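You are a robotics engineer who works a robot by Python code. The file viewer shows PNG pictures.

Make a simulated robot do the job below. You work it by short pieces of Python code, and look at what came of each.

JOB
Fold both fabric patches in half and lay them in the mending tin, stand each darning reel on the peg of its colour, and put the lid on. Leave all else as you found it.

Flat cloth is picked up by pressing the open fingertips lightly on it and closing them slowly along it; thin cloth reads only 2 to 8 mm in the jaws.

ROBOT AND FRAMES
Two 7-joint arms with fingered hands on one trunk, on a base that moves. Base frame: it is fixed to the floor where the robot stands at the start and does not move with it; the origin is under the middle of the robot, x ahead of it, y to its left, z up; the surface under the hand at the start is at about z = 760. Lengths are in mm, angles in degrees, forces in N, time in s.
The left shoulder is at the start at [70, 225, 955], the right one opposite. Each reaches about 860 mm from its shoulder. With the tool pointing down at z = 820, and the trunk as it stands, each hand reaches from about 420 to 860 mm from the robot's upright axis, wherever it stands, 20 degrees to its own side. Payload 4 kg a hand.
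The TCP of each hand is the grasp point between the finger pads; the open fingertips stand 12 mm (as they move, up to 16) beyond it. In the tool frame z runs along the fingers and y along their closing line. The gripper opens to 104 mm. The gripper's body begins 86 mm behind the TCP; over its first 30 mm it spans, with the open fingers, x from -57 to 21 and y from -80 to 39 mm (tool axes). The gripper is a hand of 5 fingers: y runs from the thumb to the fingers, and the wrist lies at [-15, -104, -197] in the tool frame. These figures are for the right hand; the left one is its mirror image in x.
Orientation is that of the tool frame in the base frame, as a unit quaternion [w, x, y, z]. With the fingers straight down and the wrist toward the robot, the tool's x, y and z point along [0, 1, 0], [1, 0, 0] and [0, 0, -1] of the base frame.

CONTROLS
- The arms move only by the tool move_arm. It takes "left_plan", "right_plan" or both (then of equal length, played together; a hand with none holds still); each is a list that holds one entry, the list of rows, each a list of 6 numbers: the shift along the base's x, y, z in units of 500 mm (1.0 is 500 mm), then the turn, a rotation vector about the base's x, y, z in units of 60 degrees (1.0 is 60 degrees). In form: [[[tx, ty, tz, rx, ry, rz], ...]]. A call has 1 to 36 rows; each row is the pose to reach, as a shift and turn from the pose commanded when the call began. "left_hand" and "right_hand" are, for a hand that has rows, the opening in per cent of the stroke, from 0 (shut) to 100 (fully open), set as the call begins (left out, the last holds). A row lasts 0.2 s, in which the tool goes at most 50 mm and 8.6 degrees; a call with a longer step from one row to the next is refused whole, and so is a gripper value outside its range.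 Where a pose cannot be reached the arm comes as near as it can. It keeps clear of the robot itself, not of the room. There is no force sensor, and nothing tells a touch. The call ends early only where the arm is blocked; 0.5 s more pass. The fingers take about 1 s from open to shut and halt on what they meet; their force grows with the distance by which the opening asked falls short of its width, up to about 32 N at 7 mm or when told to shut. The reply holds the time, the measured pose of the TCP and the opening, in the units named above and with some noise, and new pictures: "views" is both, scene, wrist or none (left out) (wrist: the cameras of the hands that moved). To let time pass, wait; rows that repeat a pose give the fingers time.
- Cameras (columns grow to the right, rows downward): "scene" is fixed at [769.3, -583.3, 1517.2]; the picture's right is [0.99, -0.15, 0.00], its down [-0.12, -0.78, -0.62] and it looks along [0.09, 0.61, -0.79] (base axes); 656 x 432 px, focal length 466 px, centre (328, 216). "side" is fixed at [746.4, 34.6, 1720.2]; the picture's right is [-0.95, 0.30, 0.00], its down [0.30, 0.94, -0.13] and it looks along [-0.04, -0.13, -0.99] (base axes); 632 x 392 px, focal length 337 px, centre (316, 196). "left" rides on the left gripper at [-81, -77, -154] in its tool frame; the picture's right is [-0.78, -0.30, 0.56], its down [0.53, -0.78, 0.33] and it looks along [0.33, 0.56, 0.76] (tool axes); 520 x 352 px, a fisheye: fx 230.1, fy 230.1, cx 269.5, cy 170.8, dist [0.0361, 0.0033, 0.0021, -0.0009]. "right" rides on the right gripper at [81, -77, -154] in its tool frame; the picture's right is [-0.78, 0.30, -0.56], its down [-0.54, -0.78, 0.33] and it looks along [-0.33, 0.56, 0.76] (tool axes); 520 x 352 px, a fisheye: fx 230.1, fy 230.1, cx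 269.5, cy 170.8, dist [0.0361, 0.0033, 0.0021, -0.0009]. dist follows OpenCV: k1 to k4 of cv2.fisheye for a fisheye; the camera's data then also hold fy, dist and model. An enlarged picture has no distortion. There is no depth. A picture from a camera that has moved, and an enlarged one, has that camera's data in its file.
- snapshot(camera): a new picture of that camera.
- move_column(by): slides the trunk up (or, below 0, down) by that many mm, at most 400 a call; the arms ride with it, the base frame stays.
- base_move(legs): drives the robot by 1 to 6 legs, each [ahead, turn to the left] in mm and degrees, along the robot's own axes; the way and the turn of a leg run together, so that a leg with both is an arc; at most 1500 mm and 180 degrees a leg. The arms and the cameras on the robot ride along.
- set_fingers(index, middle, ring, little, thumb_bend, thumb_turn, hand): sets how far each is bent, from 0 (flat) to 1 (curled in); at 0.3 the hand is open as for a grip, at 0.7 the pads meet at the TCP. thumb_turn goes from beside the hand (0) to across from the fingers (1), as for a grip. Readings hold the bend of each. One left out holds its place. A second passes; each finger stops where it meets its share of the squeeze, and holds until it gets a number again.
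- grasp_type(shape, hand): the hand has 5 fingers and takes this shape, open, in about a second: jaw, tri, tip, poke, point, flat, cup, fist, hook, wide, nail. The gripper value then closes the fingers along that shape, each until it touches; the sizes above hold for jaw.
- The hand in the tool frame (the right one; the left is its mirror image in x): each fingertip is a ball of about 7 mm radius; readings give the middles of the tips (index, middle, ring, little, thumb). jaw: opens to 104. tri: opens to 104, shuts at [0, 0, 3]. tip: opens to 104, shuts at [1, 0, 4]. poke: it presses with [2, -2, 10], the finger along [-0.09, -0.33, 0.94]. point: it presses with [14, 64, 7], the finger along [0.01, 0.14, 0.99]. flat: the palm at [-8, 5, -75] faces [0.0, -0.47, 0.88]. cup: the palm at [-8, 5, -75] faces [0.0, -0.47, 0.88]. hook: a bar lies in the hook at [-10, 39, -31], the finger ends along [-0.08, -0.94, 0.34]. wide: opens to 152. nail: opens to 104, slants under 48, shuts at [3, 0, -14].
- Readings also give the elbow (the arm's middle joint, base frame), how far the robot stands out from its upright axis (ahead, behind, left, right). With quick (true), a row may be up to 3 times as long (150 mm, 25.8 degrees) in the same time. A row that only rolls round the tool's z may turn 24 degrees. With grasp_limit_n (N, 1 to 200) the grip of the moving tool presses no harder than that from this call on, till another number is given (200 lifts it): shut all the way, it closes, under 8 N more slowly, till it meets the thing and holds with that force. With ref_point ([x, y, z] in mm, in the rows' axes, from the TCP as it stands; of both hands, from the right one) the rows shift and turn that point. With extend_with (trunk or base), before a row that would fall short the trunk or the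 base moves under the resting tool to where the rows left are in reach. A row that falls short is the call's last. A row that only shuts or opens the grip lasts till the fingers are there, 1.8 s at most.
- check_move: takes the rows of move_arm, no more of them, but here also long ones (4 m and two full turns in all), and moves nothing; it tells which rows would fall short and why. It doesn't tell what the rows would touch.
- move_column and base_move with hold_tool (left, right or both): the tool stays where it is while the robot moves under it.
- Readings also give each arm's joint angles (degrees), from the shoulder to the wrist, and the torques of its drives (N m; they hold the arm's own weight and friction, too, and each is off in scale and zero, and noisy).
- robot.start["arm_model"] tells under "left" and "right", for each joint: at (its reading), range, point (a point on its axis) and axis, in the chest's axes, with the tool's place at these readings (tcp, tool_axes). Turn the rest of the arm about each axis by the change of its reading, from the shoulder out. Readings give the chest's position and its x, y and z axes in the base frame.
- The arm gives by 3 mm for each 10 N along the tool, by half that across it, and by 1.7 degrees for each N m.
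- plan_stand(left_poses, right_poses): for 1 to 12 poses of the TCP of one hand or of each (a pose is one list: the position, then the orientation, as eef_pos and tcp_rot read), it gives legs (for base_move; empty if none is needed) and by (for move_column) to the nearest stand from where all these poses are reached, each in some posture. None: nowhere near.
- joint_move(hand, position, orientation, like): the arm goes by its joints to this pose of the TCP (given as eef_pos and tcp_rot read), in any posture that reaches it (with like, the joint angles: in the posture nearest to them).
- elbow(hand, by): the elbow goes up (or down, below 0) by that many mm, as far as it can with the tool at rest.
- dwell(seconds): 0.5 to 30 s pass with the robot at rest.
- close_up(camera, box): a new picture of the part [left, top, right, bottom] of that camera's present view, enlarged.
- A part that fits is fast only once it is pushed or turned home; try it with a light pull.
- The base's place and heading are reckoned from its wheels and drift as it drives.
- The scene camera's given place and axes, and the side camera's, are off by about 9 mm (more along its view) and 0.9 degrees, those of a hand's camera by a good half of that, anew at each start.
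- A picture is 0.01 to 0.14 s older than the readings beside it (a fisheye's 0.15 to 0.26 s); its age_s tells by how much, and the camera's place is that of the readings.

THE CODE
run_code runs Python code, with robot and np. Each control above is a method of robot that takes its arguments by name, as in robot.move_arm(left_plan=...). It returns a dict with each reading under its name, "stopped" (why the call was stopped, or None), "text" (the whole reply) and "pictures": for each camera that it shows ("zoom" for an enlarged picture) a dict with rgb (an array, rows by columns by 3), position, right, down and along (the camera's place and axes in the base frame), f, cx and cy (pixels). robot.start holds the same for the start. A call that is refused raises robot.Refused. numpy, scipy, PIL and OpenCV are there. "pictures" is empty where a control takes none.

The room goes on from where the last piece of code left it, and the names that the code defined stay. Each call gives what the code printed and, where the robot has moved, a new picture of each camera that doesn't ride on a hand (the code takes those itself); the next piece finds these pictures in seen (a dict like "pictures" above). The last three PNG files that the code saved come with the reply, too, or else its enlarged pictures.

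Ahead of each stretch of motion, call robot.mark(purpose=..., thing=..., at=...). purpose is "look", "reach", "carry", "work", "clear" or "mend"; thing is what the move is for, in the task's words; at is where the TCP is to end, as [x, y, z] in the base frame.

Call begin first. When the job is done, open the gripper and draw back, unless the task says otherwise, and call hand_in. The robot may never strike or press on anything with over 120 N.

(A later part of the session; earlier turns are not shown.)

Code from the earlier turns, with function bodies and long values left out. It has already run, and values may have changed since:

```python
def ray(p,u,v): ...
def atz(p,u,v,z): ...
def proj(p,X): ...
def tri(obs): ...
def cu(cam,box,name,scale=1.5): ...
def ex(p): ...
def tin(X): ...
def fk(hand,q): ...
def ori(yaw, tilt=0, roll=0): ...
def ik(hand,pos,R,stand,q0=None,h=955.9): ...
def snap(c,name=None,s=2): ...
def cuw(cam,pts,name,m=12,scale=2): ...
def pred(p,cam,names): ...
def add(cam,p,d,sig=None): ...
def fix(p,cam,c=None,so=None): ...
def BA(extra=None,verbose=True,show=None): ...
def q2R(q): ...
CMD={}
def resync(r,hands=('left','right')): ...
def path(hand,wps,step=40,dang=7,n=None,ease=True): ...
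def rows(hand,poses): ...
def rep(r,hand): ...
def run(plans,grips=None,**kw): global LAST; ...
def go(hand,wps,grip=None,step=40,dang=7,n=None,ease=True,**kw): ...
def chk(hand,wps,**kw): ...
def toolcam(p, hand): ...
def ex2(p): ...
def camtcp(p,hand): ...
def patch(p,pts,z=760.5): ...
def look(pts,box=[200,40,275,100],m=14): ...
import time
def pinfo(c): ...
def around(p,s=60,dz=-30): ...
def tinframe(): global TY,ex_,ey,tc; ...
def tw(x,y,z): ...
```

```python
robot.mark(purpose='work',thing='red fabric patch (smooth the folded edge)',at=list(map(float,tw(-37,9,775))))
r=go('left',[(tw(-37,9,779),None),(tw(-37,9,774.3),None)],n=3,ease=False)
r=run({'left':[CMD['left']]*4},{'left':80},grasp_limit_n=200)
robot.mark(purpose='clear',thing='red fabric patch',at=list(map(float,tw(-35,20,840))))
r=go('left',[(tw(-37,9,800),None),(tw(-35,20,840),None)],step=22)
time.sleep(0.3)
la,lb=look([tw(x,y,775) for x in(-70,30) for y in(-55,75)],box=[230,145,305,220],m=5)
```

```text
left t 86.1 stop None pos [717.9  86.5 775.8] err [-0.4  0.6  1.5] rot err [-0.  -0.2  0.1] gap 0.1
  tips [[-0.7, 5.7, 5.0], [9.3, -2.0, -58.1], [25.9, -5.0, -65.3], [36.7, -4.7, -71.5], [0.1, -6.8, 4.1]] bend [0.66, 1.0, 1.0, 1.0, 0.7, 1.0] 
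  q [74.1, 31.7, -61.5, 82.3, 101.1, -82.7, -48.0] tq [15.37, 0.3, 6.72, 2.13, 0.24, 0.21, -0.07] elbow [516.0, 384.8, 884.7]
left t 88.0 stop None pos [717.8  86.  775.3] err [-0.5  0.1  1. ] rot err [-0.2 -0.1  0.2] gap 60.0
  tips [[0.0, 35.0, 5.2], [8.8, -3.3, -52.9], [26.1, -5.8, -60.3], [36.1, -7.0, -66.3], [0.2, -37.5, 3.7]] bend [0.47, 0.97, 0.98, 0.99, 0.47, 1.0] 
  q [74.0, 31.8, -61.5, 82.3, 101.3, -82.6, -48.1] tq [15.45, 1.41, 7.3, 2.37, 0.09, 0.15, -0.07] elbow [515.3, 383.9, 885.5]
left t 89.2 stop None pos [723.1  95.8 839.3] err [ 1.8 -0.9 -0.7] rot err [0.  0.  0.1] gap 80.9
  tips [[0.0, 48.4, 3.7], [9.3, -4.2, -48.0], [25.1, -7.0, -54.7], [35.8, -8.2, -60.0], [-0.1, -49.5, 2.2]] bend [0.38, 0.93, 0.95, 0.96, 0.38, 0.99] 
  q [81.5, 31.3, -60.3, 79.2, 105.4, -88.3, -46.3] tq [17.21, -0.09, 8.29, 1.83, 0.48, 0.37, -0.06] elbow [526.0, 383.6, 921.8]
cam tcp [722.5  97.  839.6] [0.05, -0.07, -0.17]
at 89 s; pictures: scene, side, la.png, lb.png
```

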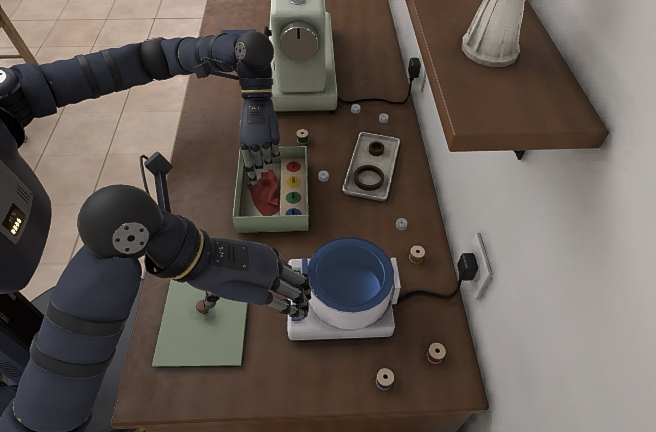

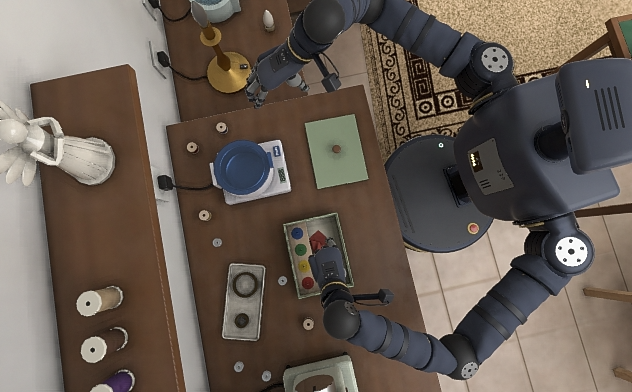

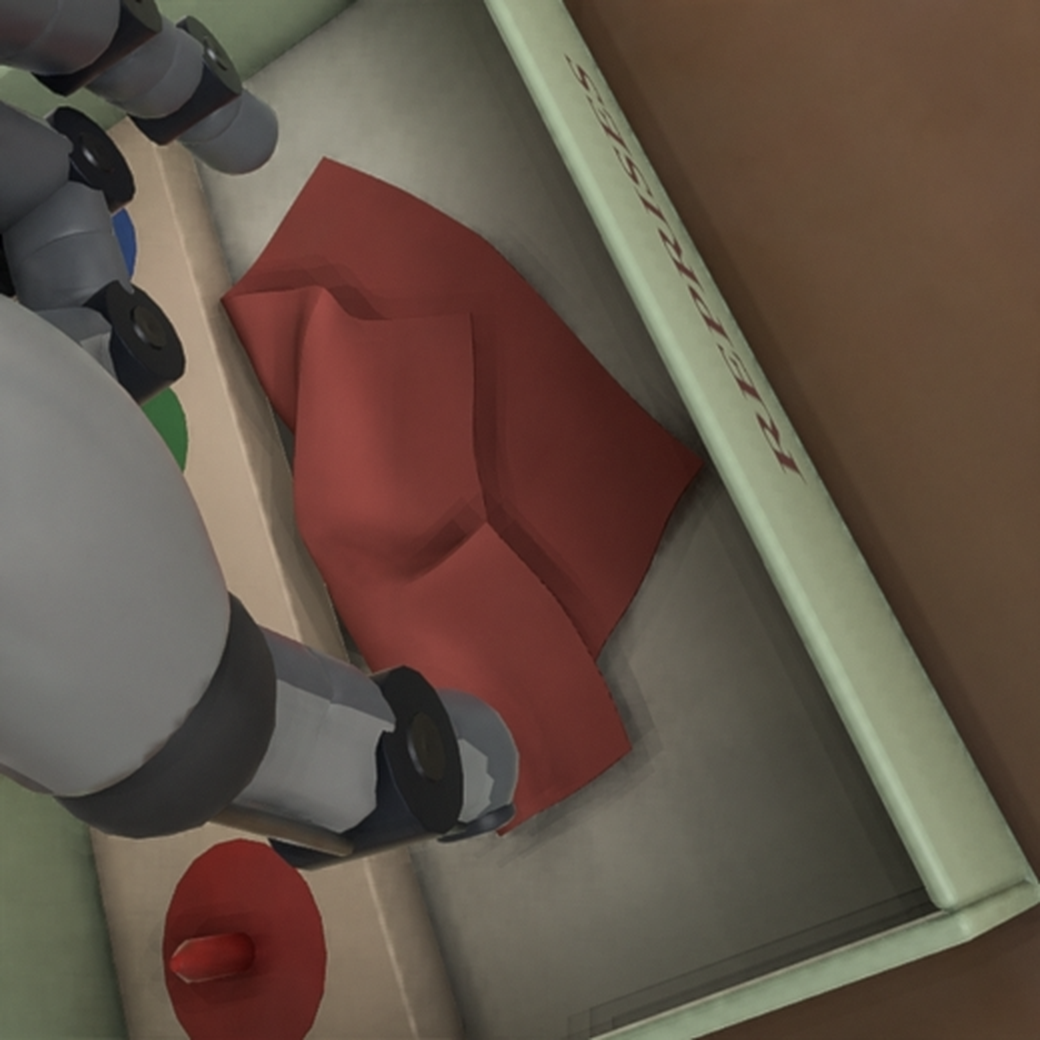

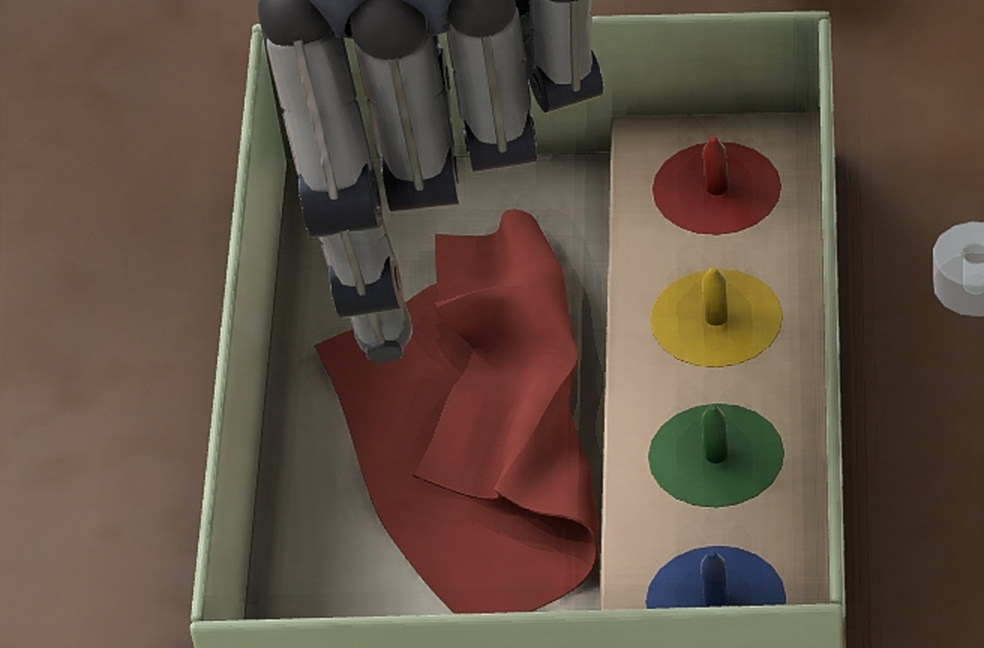

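```python
laf,lbf=fix(la,'left'),fix(lb,'scene')
for n,a,b in [('pleat',(486,522),(436,303)),('NR',(471,314),(414,476)),('NL',(631,748),(435,234)),('FL',(703,464),(314,347)),('crease',(320,288),(498,494))]:
    X,e=tri([(laf,*a),(lbf,*b)]);print(n,tin(X),e)
print(tin(atz(laf,324,157,763)))
lc=cu('scene',[248,168,282,205],'lc')
ld=cuw('left',[tw(x,y,775) for x in(-45,0) for y in(0,55)],'ld',m=2)
```

```text
pleat [-27.4  27.5 781.7] [0.4, 0.4]
NR [-32.9 -15.2 764.2] [0.5, 0.5]
NL [-30.7  65.6 767.2] [0.4, 0.4]
FL [-60.6  30.  763.6] [0.3, 0.3]
crease [-10.1 -31.3 775.6] [0.3, 0.3]
[-15.7 -66.1 763. ]
at 89 s; pictures: lc.png, ld.png
```

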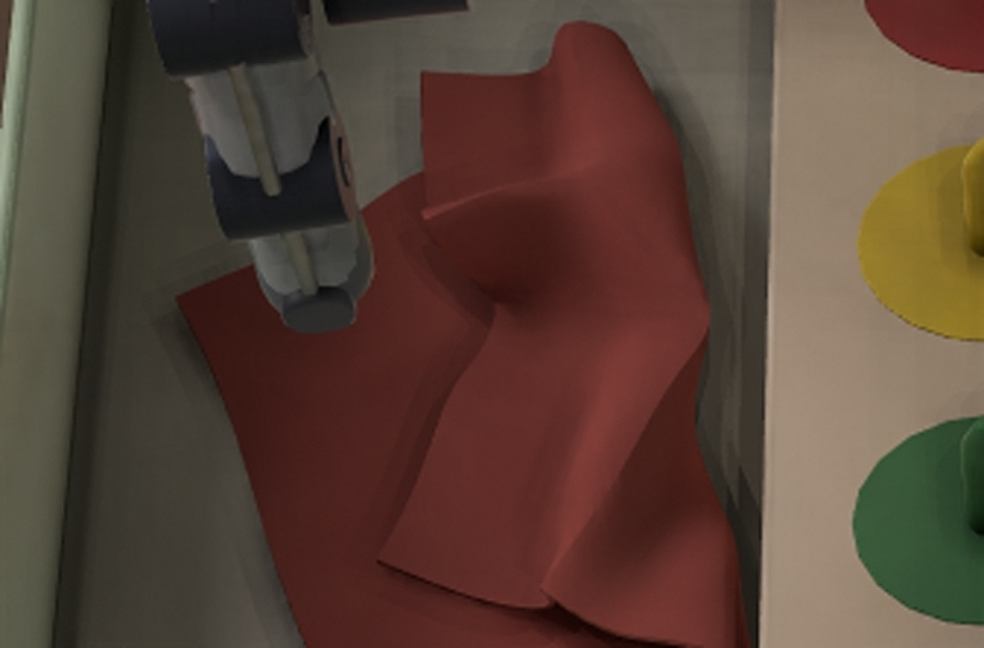

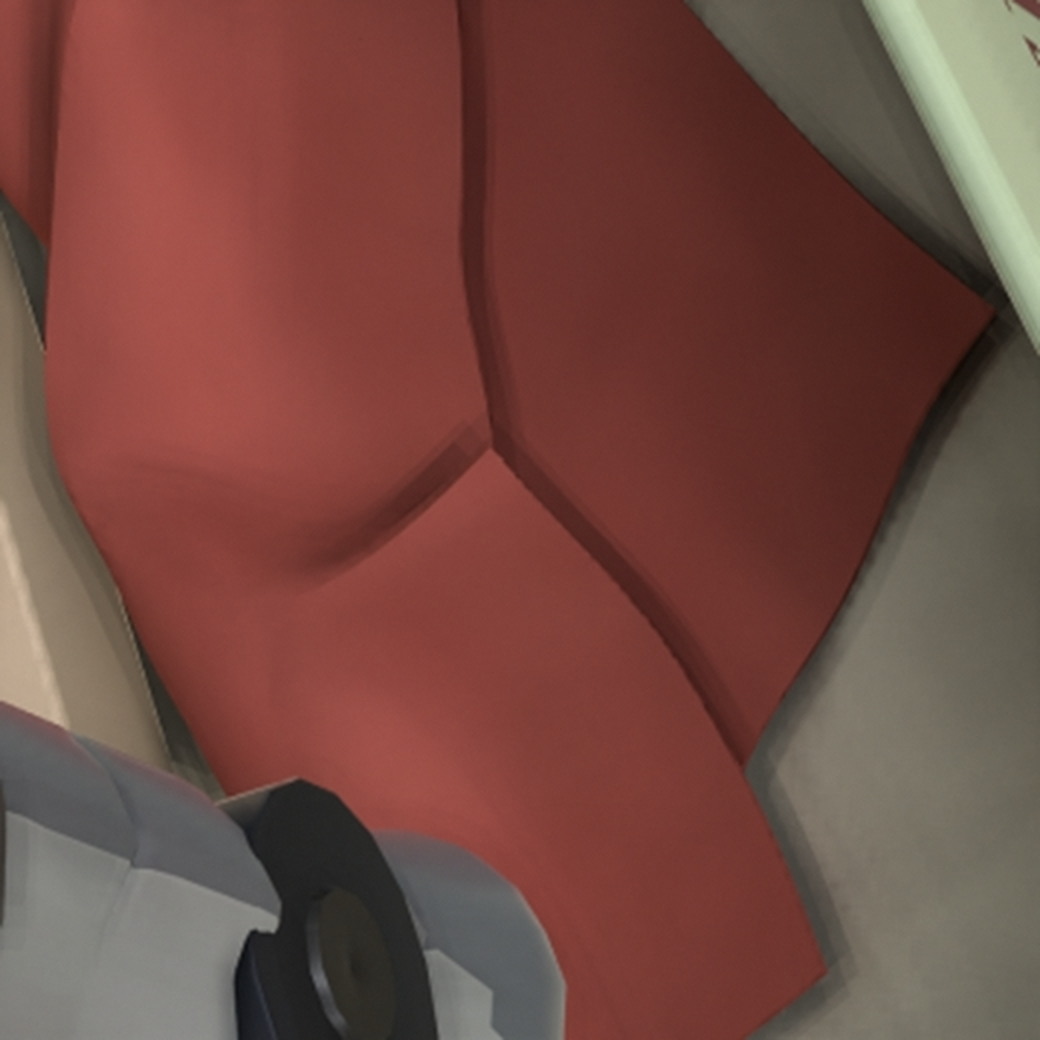

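```python
robot.mark(purpose='mend',thing='red fabric patch (take the top edge again)',at=list(map(float,tw(-21,29,777))))
r=go('left',[(tw(-22,28,810),ori(TY-85))],grip=18,step=12)
r=go('left',[(tw(-21,28,777),ori(TY-85))],step=11)
time.sleep(0.2)
ld=cuw('left',[tw(x,y,775) for x in(-45,0) for y in(0,55)],'ld',m=2)
r=run({'left':[CMD['left']]*6},{'left':0},grasp_limit_n=7)
r=go('left',[(tw(-21,28,800),None)],step=9)
time.sleep(0.3)
la,lb=look([tw(x,y,775) for x in(-70,30) for y in(-55,75)],box=[230,145,305,220],m=5)
```

```text
left t 90.5 stop None pos [735.5 104.6 809.9] err [ 0.5  1.2 -0.1] rot err [ 0.   0.1 -0.3] gap 23.9
  tips [[-0.1, 15.4, 3.5], [8.1, -3.2, -48.1], [25.0, -7.8, -56.2], [35.4, -8.0, -62.3], [-0.5, -19.1, 2.2]] bend [0.64, 0.93, 0.95, 0.96, 0.6, 1.0] 
  q [78.4, 32.6, -60.8, 79.3, 102.5, -84.6, -45.3] tq [17.3, 1.19, 8.17, 2.58, 0.4, 0.47, 0.01] elbow [519.0, 387.9, 903.3]
left t 91.8 stop None pos [737.4 103.8 775.6] err [ 1.4  0.5 -1.4] rot err [ 0.   0.1 -0.3] gap 16.9
  tips [[-0.2, 15.7, 4.2], [8.5, -4.3, -47.5], [25.0, -7.8, -56.2], [35.4, -8.0, -62.3], [-0.4, -16.5, 2.7]] bend [0.62, 0.93, 0.95, 0.96, 0.63, 1.0] 
  q [75.0, 32.8, -61.4, 79.5, 100.8, -82.1, -47.3] tq [16.98, 0.43, 8.11, 2.35, 0.43, 0.43, -0.08] elbow [516.8, 391.8, 889.0]
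left t 93.5 stop None pos [737.4 103.6 775.8] err [ 1.4  0.3 -1.2] rot err [-0.1  0.2 -0.3] gap 0.0
  tips [[-1.9, 5.1, 4.1], [8.9, -4.0, -52.5], [25.1, -7.8, -60.2], [35.8, -7.7, -66.0], [-0.3, -9.1, 3.7]] bend [0.67, 0.96, 0.98, 0.99, 0.7, 1.0] 
  q [75.0, 32.8, -61.4, 79.5, 100.8, -82.2, -47.2] tq [16.8, 0.86, 8.07, 2.61, 0.41, 0.3, -0.03] elbow [516.2, 387.5, 885.9]
left t 94.7 stop None pos [735.5 105.1 800.4] err [-0.5  1.8  0.4] rot err [-0.1  0.2 -0.3] gap 0.0
  tips [[-1.9, 5.1, 4.1], [9.6, -3.4, -59.0], [25.0, -4.1, -65.8], [36.6, -6.2, -70.2], [-0.3, -9.1, 3.7]] bend [0.67, 1.0, 1.0, 1.0, 0.7, 1.0] 
  q [76.9, 32.6, -60.4, 79.7, 101.6, -84.1, -45.7] tq [17.95, 0.31, 8.32, 2.38, 0.46, 0.32, 0.01] elbow [518.6, 387.5, 898.2]
cam tcp [734.1 104.5 799.4] [-0.01, -0.09, 0.31]
at 95 s; pictures: scene, side, ld.png, la.png, lb.png
```

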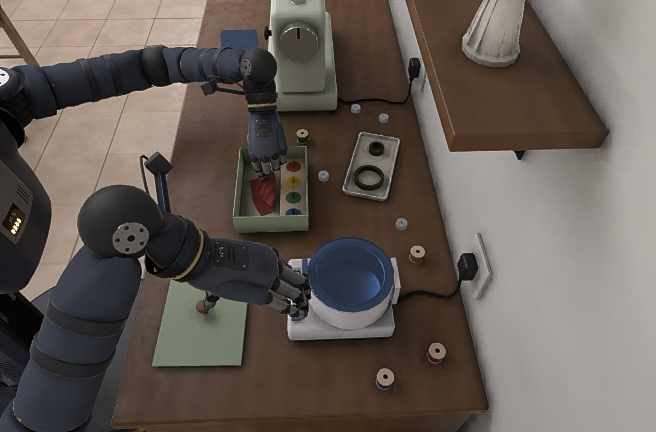

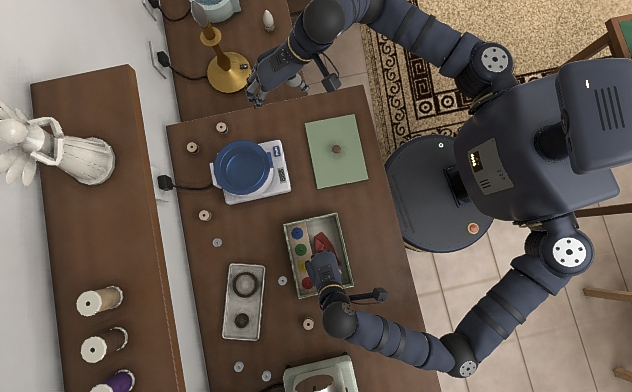

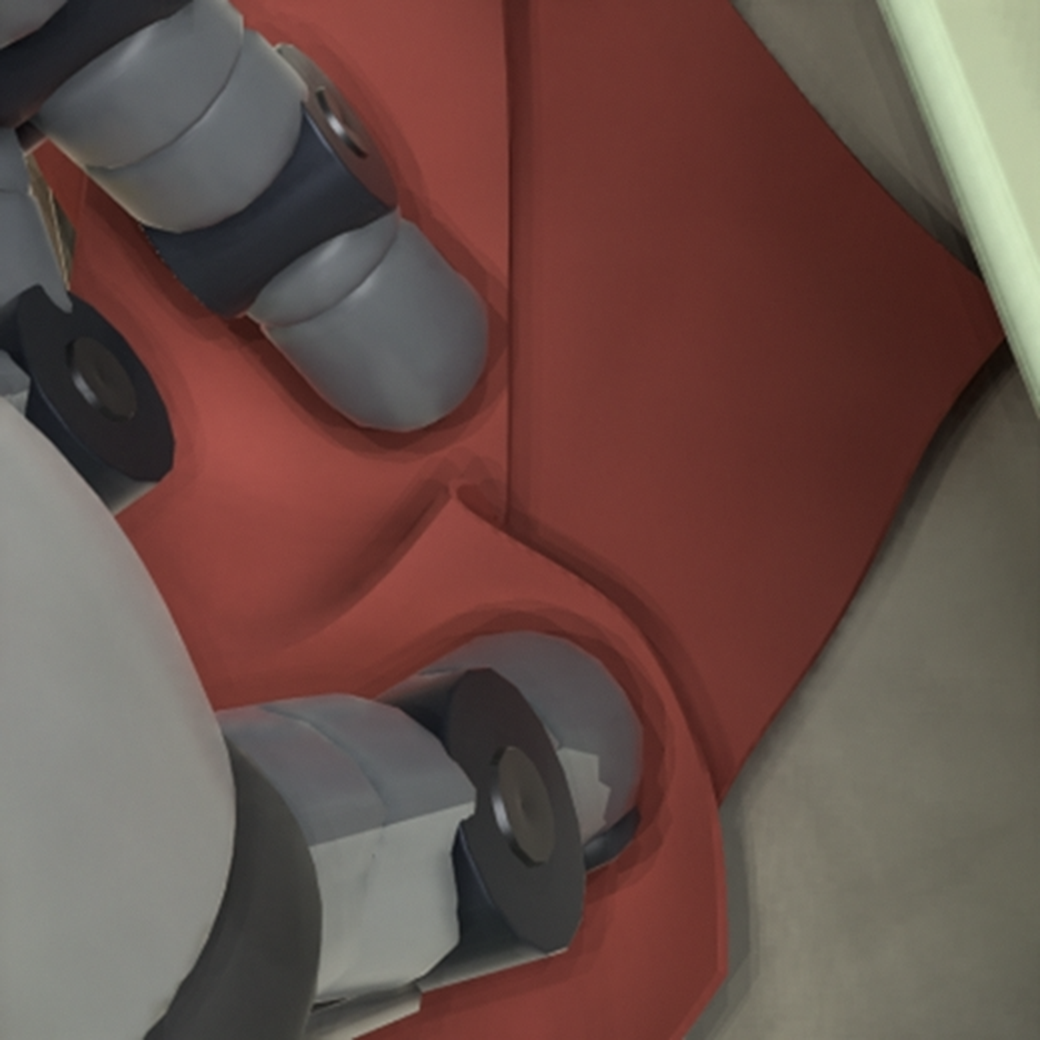

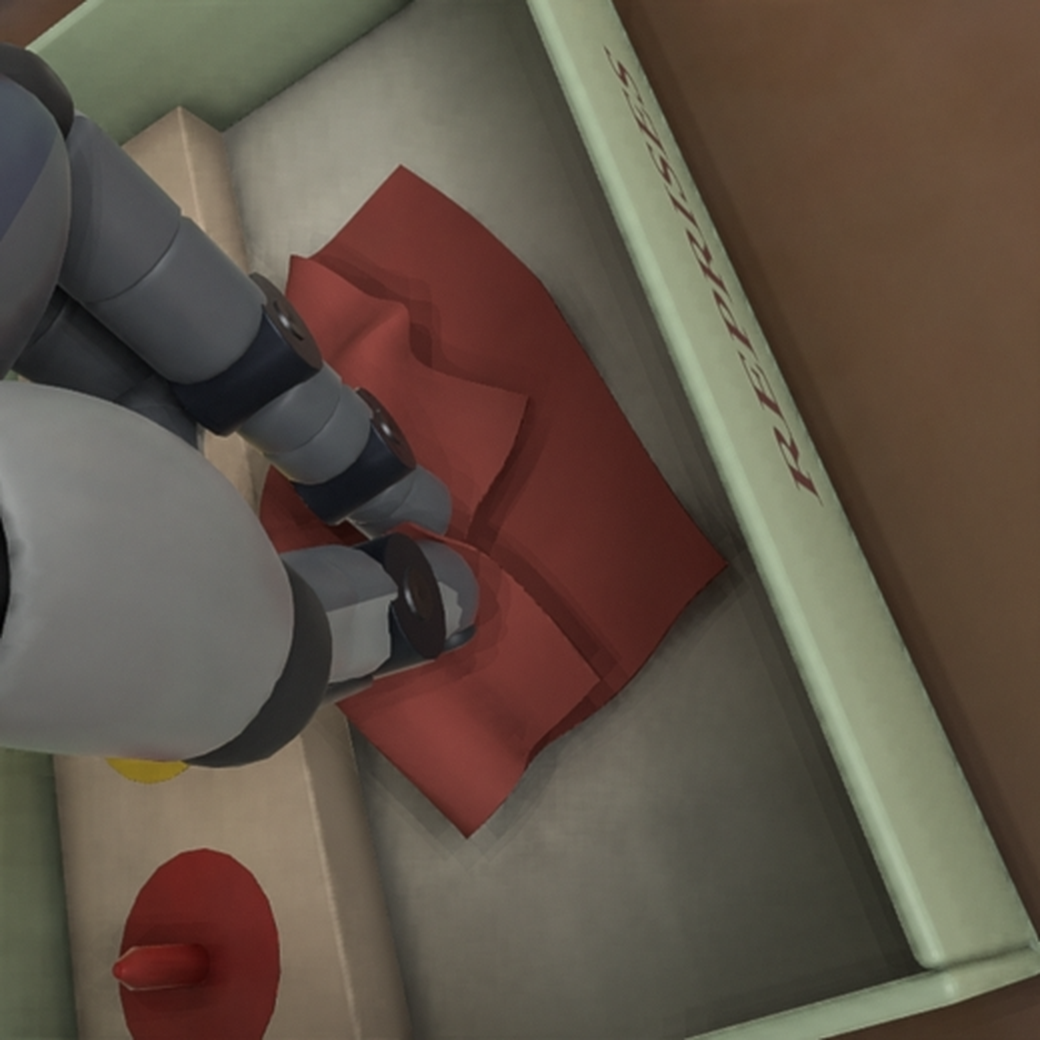

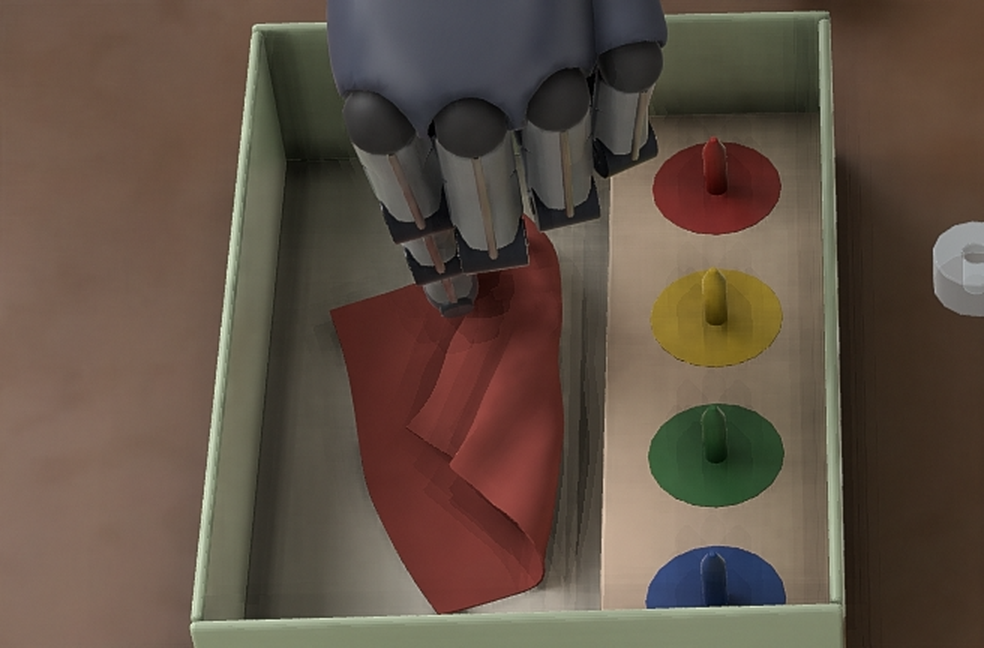

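```python
laf=fix(la,'left')
FR,FL,Mb=[tin(atz(laf,u,v,763)) for u,v in [(401,164),(727,565),(560,315)]];print(FR,FL,Mb)
robot.mark(purpose='mend',thing='red fabric patch (square the top layer to the bottom one)',at=list(map(float,tw(-18,-6,797))))
r=go('left',[(tw(-8,12,810),ori(TY-80)),(tw(-6,-4,805),ori(TY-75)),(tw(-20,-8,795),ori(TY-75))],step=10)
time.sleep(0.3)
TV=[tw(x,y,775) for x in(-70,30) for y in(-80,60)]
la,lb=look(TV,box=[230,150,305,225],m=5)
```

```text
[-26.1 -61.3 763. ] [-58.6  40.4 763. ] [-47.1 -12.3 763. ]
left t 96.3 stop None pos [734.6  67.1 793.1] err [ 1.  -0.3 -1.9] rot err [ 0.1 -0.2 -0.1] gap 0.0
  tips [[-1.9, 5.1, 4.1], [9.6, -3.4, -59.0], [25.0, -4.1, -65.8], [36.6, -6.2, -70.2], [-0.3, -9.1, 3.7]] bend [0.67, 1.0, 1.0, 1.0, 0.7, 1.0] 
  q [77.1, 31.3, -63.3, 85.0, 95.5, -76.5, -30.8] tq [17.41, 0.82, 8.53, 2.23, 0.31, 0.56, -0.02] elbow [524.5, 379.9, 900.4]
cam tcp [735.2  67.3 795. ] [-0.02, 0.2, 0.1]
at 96 s; pictures: scene, side, la.png, lb.png
```

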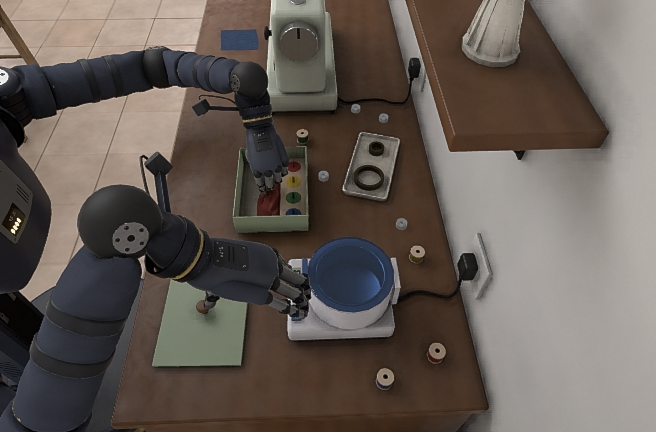

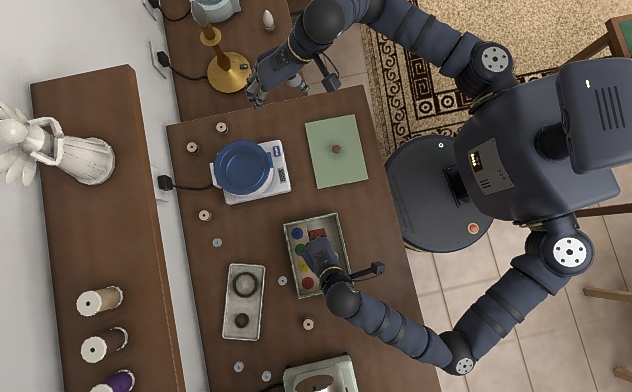

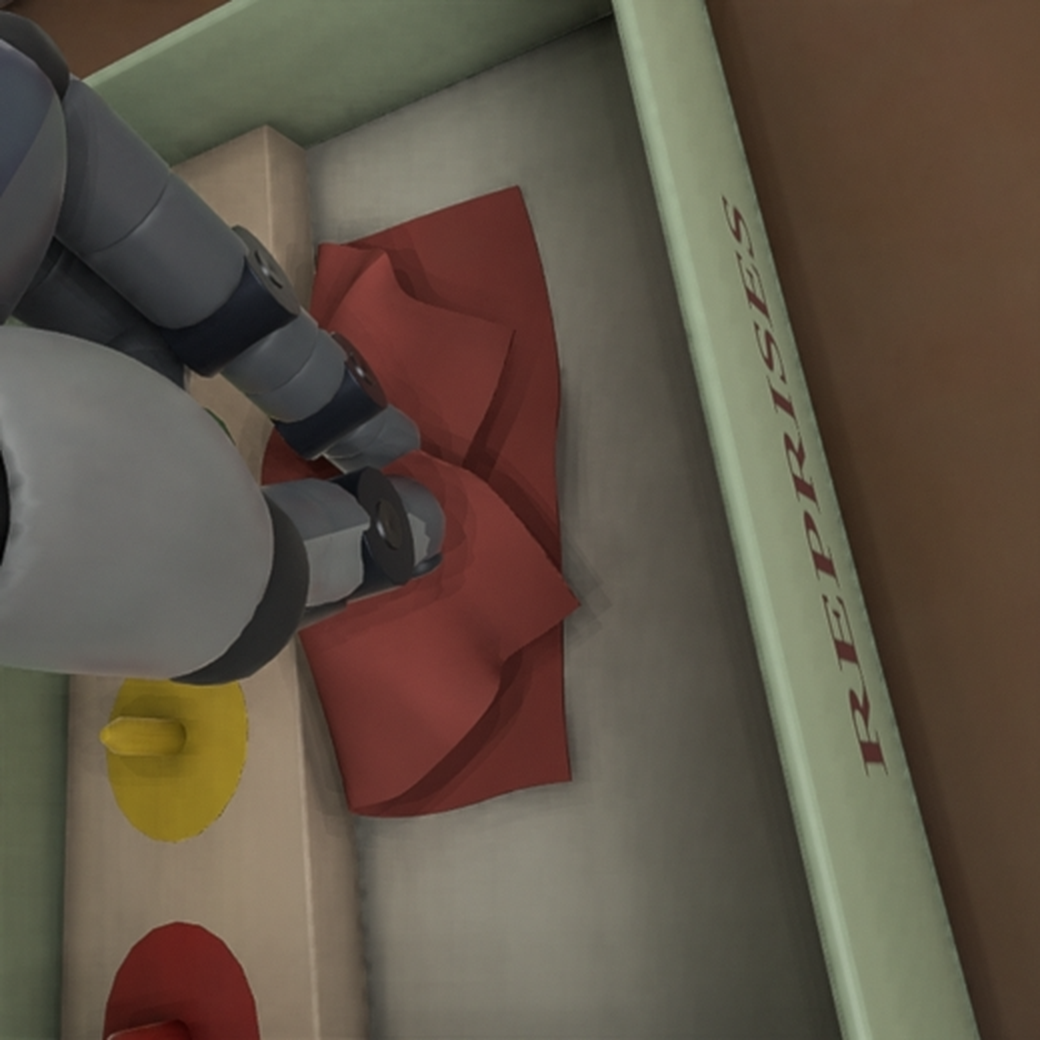

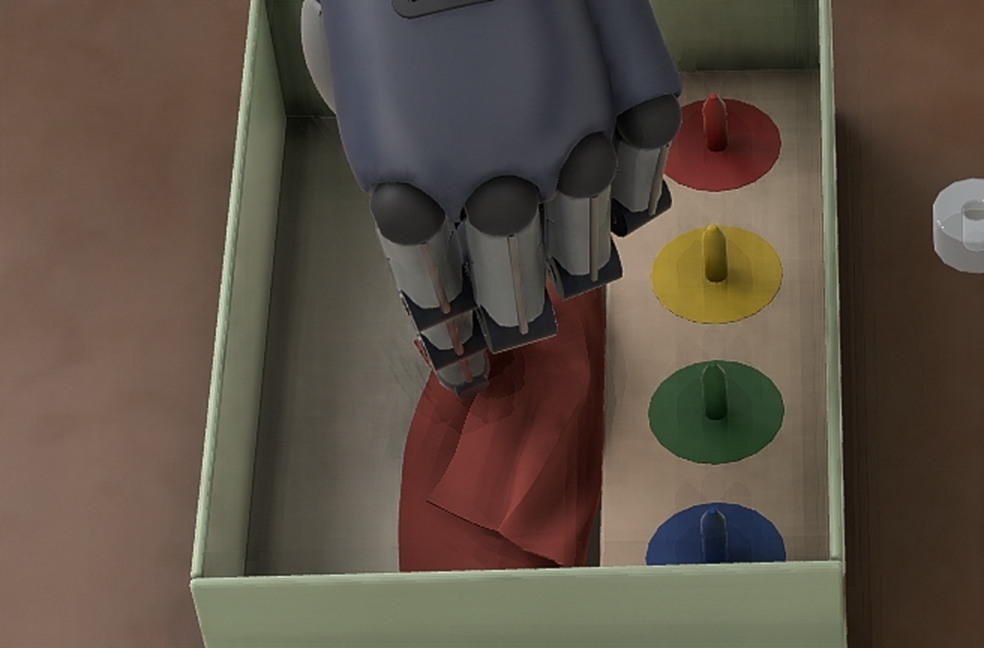

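```python
laf=fix(la,'left')
FR,FL,Mb=[tin(atz(laf,u,v,763)) for u,v in [(518,185),(571,780),(557,460)]];print(FR,FL,Mb)
robot.mark(purpose='work',thing='red fabric patch (fold edge onto edge)',at=list(map(float,tw(-32,-15,779))))
r=go('left',[(tw(-22,-14,786),ori(TY-88)),(tw(-33,-15,779.5),ori(TY-92))],step=7,dang=5)
time.sleep(0.3)
la,lb=look(TV,box=[230,150,305,225],m=5)
```

```text
[-38.7 -66.9 763. ] [-31.4  37.4 763. ] [-37.6 -12.5 763. ]
left t 97.8 stop None pos [721.1  61.8 777.8] err [ 1.1  0.2 -1.7] rot err [-0.  -0.3 -0.2] gap 0.0
  tips [[-1.9, 5.1, 4.1], [9.6, -3.4, -59.0], [25.0, -4.1, -65.8], [36.6, -6.2, -70.2], [-0.3, -9.1, 3.7]] bend [0.67, 1.0, 1.0, 1.0, 0.7, 1.0] 
  q [75.5, 28.1, -62.3, 80.1, 101.2, -83.0, -48.5] tq [17.21, 0.86, 8.48, 2.83, 0.42, 0.44, -0.06] elbow [528.8, 365.8, 889.6]
cam tcp [720.3  62.5 779. ] [-0.04, 0.26, 0.04]
at 98 s; pictures: scene, side, la.png, lb.png
```

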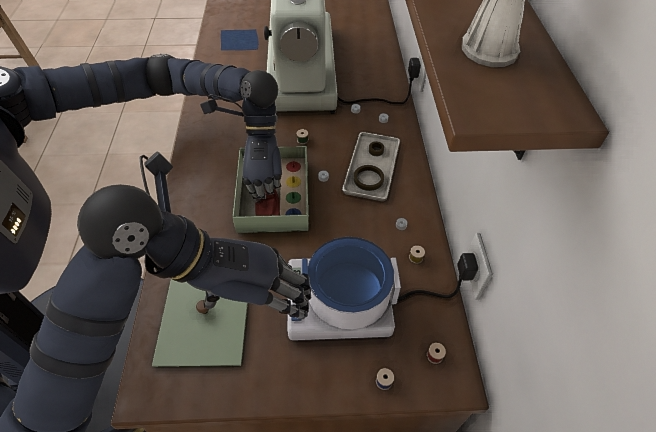

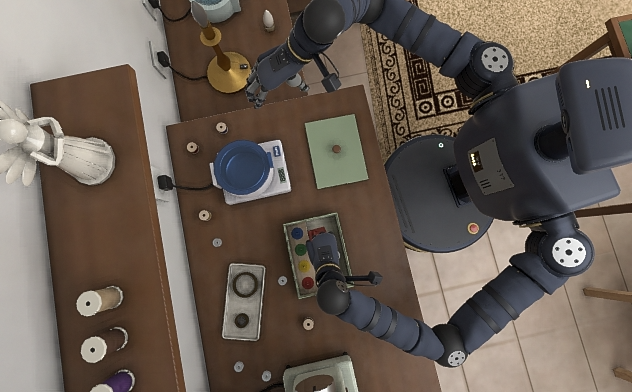

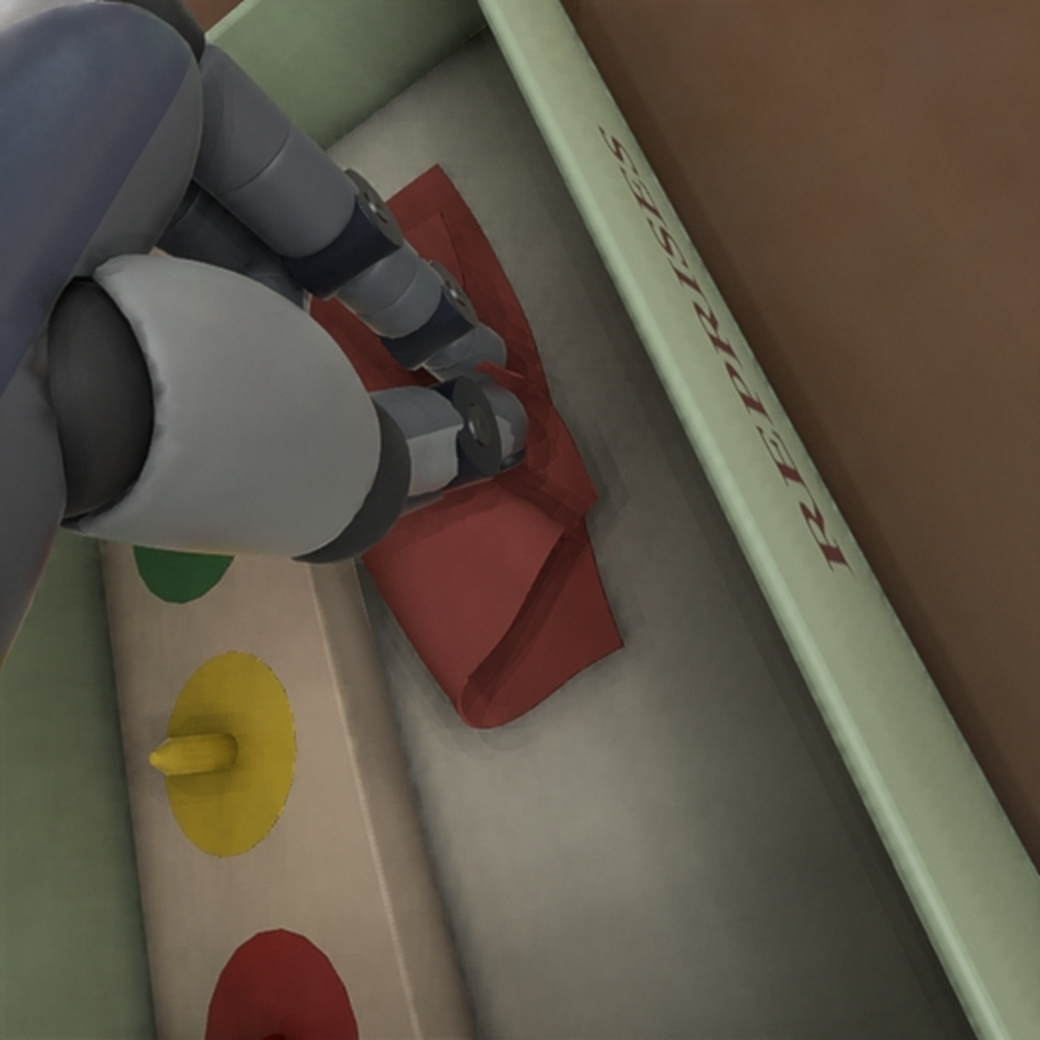

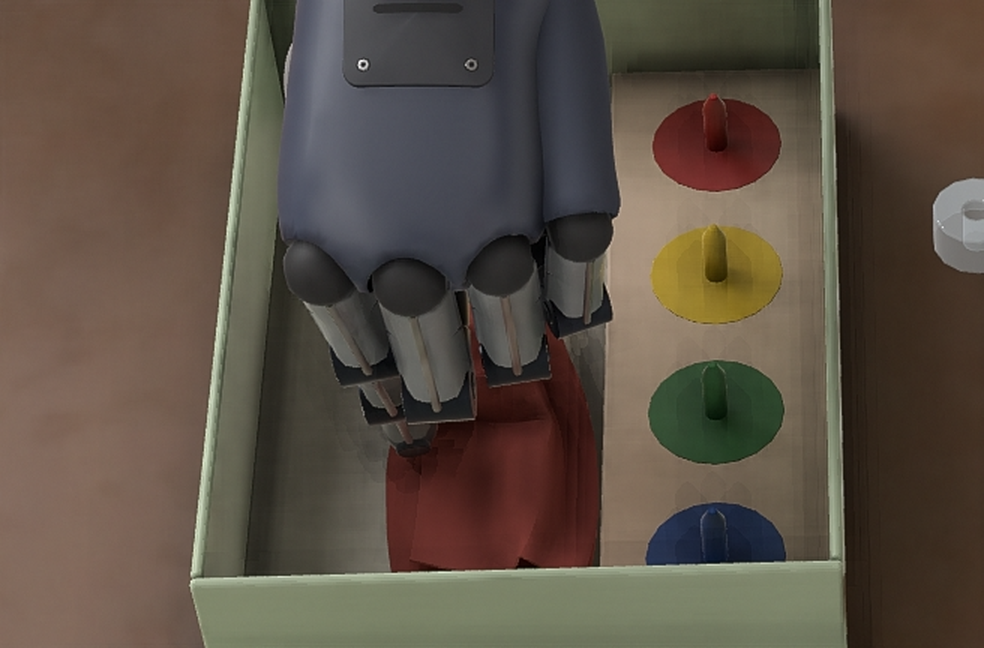

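```python
robot.mark(purpose='carry',thing='red fabric patch',at=list(map(float,tw(-49,-29,775))))
r=go('left',[(tw(-32,-9,779),ori(TY-87)),(tw(-32,-9,774.5),None),(tw(-40,-19,774.5),None),(tw(-49,-29,774.5),None)],step=6,dang=4)
robot.mark(purpose='clear',thing='red fabric patch',at=list(map(float,tw(-35,-15,835))))
r=go('left',[(tw(-49,-29,781),None)],n=1,ease=False)
r=run({'left':[CMD['left']]*2+path('left',[(tw(-48,-28,805),None),(tw(-35,-15,835),None)],step=16)},{'left':16})
time.sleep(0.3)
TV=[tw(x,y,775) for x in(-70,20) for y in(-95,40)]
la,lb=look(TV,box=[230,150,305,225],m=5)
```

```text
left t 99.9 stop None pos [704.1  49.2 775.5] err [1.3 0.  1. ] rot err [-0.1  0.   0.1] gap 0.0
  tips [[-1.9, 5.1, 4.1], [9.6, -3.4, -59.0], [25.0, -4.1, -65.8], [36.6, -6.2, -70.2], [-0.3, -9.1, 3.7]] bend [0.67, 1.0, 1.0, 1.0, 0.7, 1.0] 
  q [74.5, 29.8, -63.7, 86.8, 98.6, -78.4, -39.5] tq [14.79, 0.9, 7.04, 2.5, 0.24, 0.31, 0.02] elbow [522.7, 374.8, 887.1]
left t 100.5 stop None pos [703.5  48.5 780.5] err [ 0.7 -0.7 -0.5] rot err [0.  0.1 0.1] gap 0.0
  tips [[-1.9, 5.1, 4.1], [9.6, -3.4, -59.0], [25.0, -4.1, -65.8], [36.6, -6.2, -70.2], [-0.3, -9.1, 3.7]] bend [0.67, 1.0, 1.0, 1.0, 0.7, 1.0] 
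  q [74.8, 29.8, -63.5, 86.8, 98.9, -78.9, -39.2] tq [17.48, 0.44, 8.83, 2.69, 0.49, 0.36, 0.0] elbow [525.5, 372.4, 890.1]
left t 102.9 stop None pos [717.8  61.3 833.9] err [-0.2 -0.5 -1.1] rot err [-0.1  0.3  0.1] gap 18.8
  tips [[-0.2, 15.6, 3.1], [7.5, -2.8, -47.2], [24.7, -7.1, -54.4], [35.4, -7.8, -62.0], [-0.6, -16.1, 2.5]] bend [0.63, 0.93, 0.95, 0.96, 0.62, 1.0] 
  q [80.2, 28.4, -60.7, 81.4, 102.0, -84.9, -40.1] tq [18.01, -0.16, 8.17, 2.17, 0.37, 0.41, -0.03] elbow [528.9, 368.9, 914.8]
cam tcp [719.4  62.6 833.5] [-0.12, -0.31, -0.02]
at 103 s; pictures: scene, side, la.png, lb.png
```

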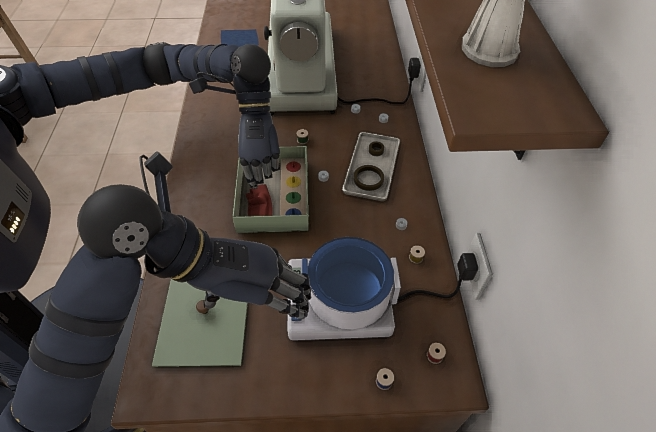

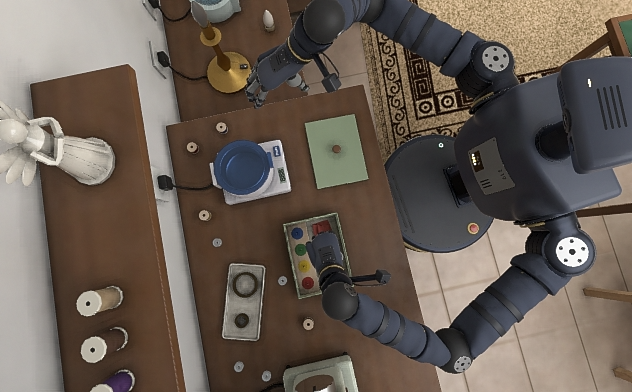

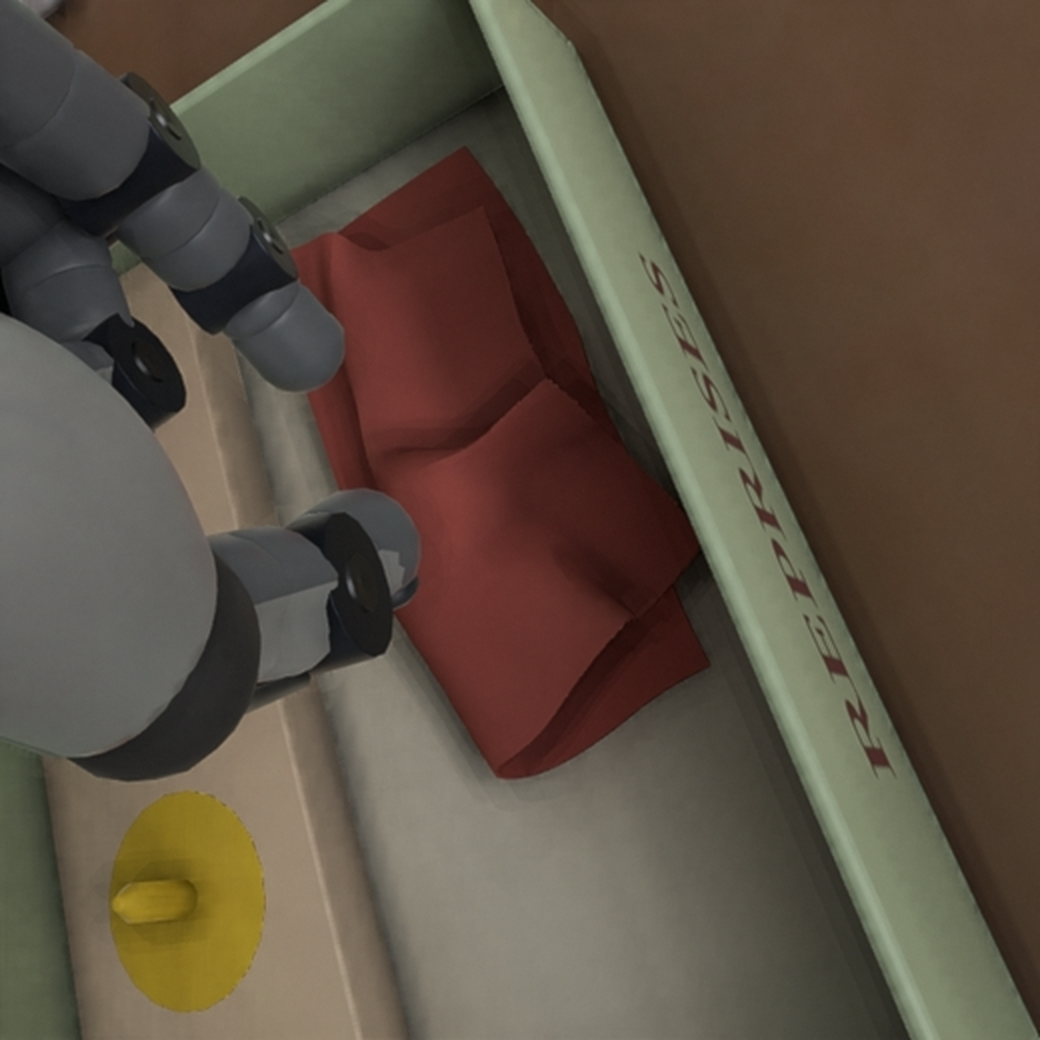

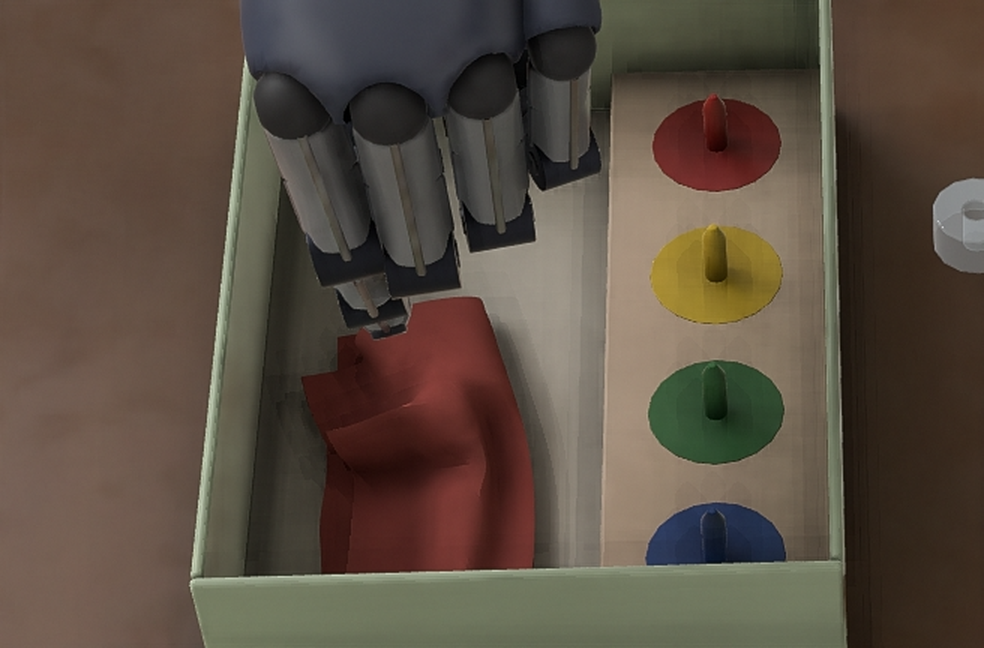

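```python
laf,lbf=fix(la,'left'),fix(lb,'scene')
for n,a,b in [('pleat',(546,380),(327,430)),('NL',(703,550),(302,377)),('FL',(710,664),(337,337)),('creaseL',(638,616),(360,330))]:
    X,e=tri([(laf,*a),(lbf,*b)]);print(n,tin(X),e)
print('NR',tin(atz(laf,484,206,765)),'FR',tin(atz(laf,466,147,763)),'foldL',tin(atz(laf,500,776,770)),'foldR',tin(atz(laf,295,250,768)),'edge',tin(atz(laf,540,365,765)))
sa=cu('side',[295,208,345,258],'sa')
```

```text
pleat [-51.4 -28.1 781.7] [0.0, 0.0]
NL [-61.    3.  766.2] [0.4, 0.4]
FL [-53.8  18.7 763.3] [0.0, 0.0]
creaseL [-47.6  10.8 773.8] [1.4, 1.4]
NR [-47.1 -72.9 765. ] FR [-47.5 -88.  763. ] foldL [-16.4  23.8 770. ] foldR [ -6.6 -84.4 768. ] edge [-46.  -38.2 765. ]
at 103 s; pictures: sa.png
```

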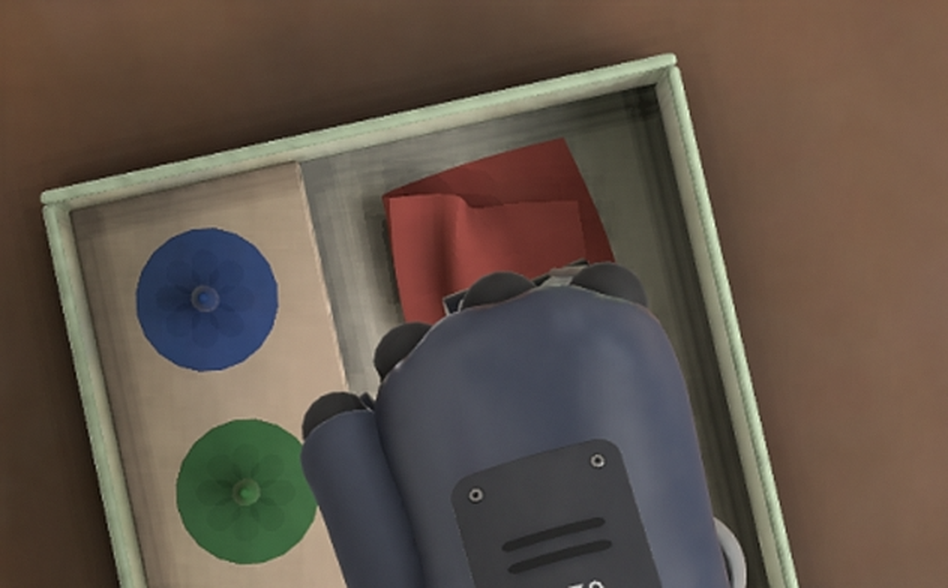

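```python
robot.mark(purpose='work',thing='red fabric patch (smooth the top layer)',at=list(map(float,tw(-40,-30,775))))
r=go('left',[(tw(-40,-30,805),ori(TY-80)),(tw(-40,-30,774.3),ori(TY-80))],grip=26,step=12)
time.sleep(0.2)
ld=cuw('left',[tw(x,y,775) for x in(-60,-10) for y in(-80,20)],'ld',m=2)
b=r['left_bend'];print(b)
r=robot.set_fingers(index=0.495,thumb_bend=0.495,hand='left');LAST=r;rep(r,'left')
time.sleep(0.2)
la,lb=look(TV,box=[230,150,305,225],m=5)
```

```text
left t 104.8 stop None pos [712.   48.5 775.6] err [0.4 1.2 1.3] rot err [-0.2 -0.4 -0. ] gap 28.7
  tips [[-0.2, 19.9, 4.6], [7.5, -2.8, -47.2], [24.7, -7.1, -54.4], [35.4, -7.8, -62.0], [0.0, -21.9, 1.5]] bend [0.6, 0.93, 0.95, 0.96, 0.58, 1.0] 
  q [74.9, 30.8, -64.4, 88.3, 95.5, -75.0, -32.6] tq [14.55, 1.33, 6.88, 2.23, -0.02, 0.19, -0.07] elbow [521.8, 378.7, 888.1]
[0.6, 0.93, 0.95, 0.96, 0.58, 1.0]
left t 106.1 stop None pos [712.3  48.8 775.6] err [0.7 1.5 1.3] rot err [-0.1 -0.   0.1] gap 44.9
  tips [[-4.0, 25.2, 3.7], [9.0, -2.6, -47.4], [24.7, -7.1, -54.4], [35.4, -7.8, -62.0], [2.0, -33.6, 3.7]] bend [0.56, 0.93, 0.95, 0.96, 0.51, 1.0] 
  q [75.0, 30.6, -64.5, 87.9, 95.7, -75.3, -32.5] tq [15.11, 0.37, 6.77, 1.86, 0.15, 0.15, -0.09] elbow [521.4, 378.6, 887.6]
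cam tcp [711.6  48.5 775.1] [-0.11, -0.07, -0.18]
at 106 s; pictures: scene, side, ld.png, la.png, lb.png
```

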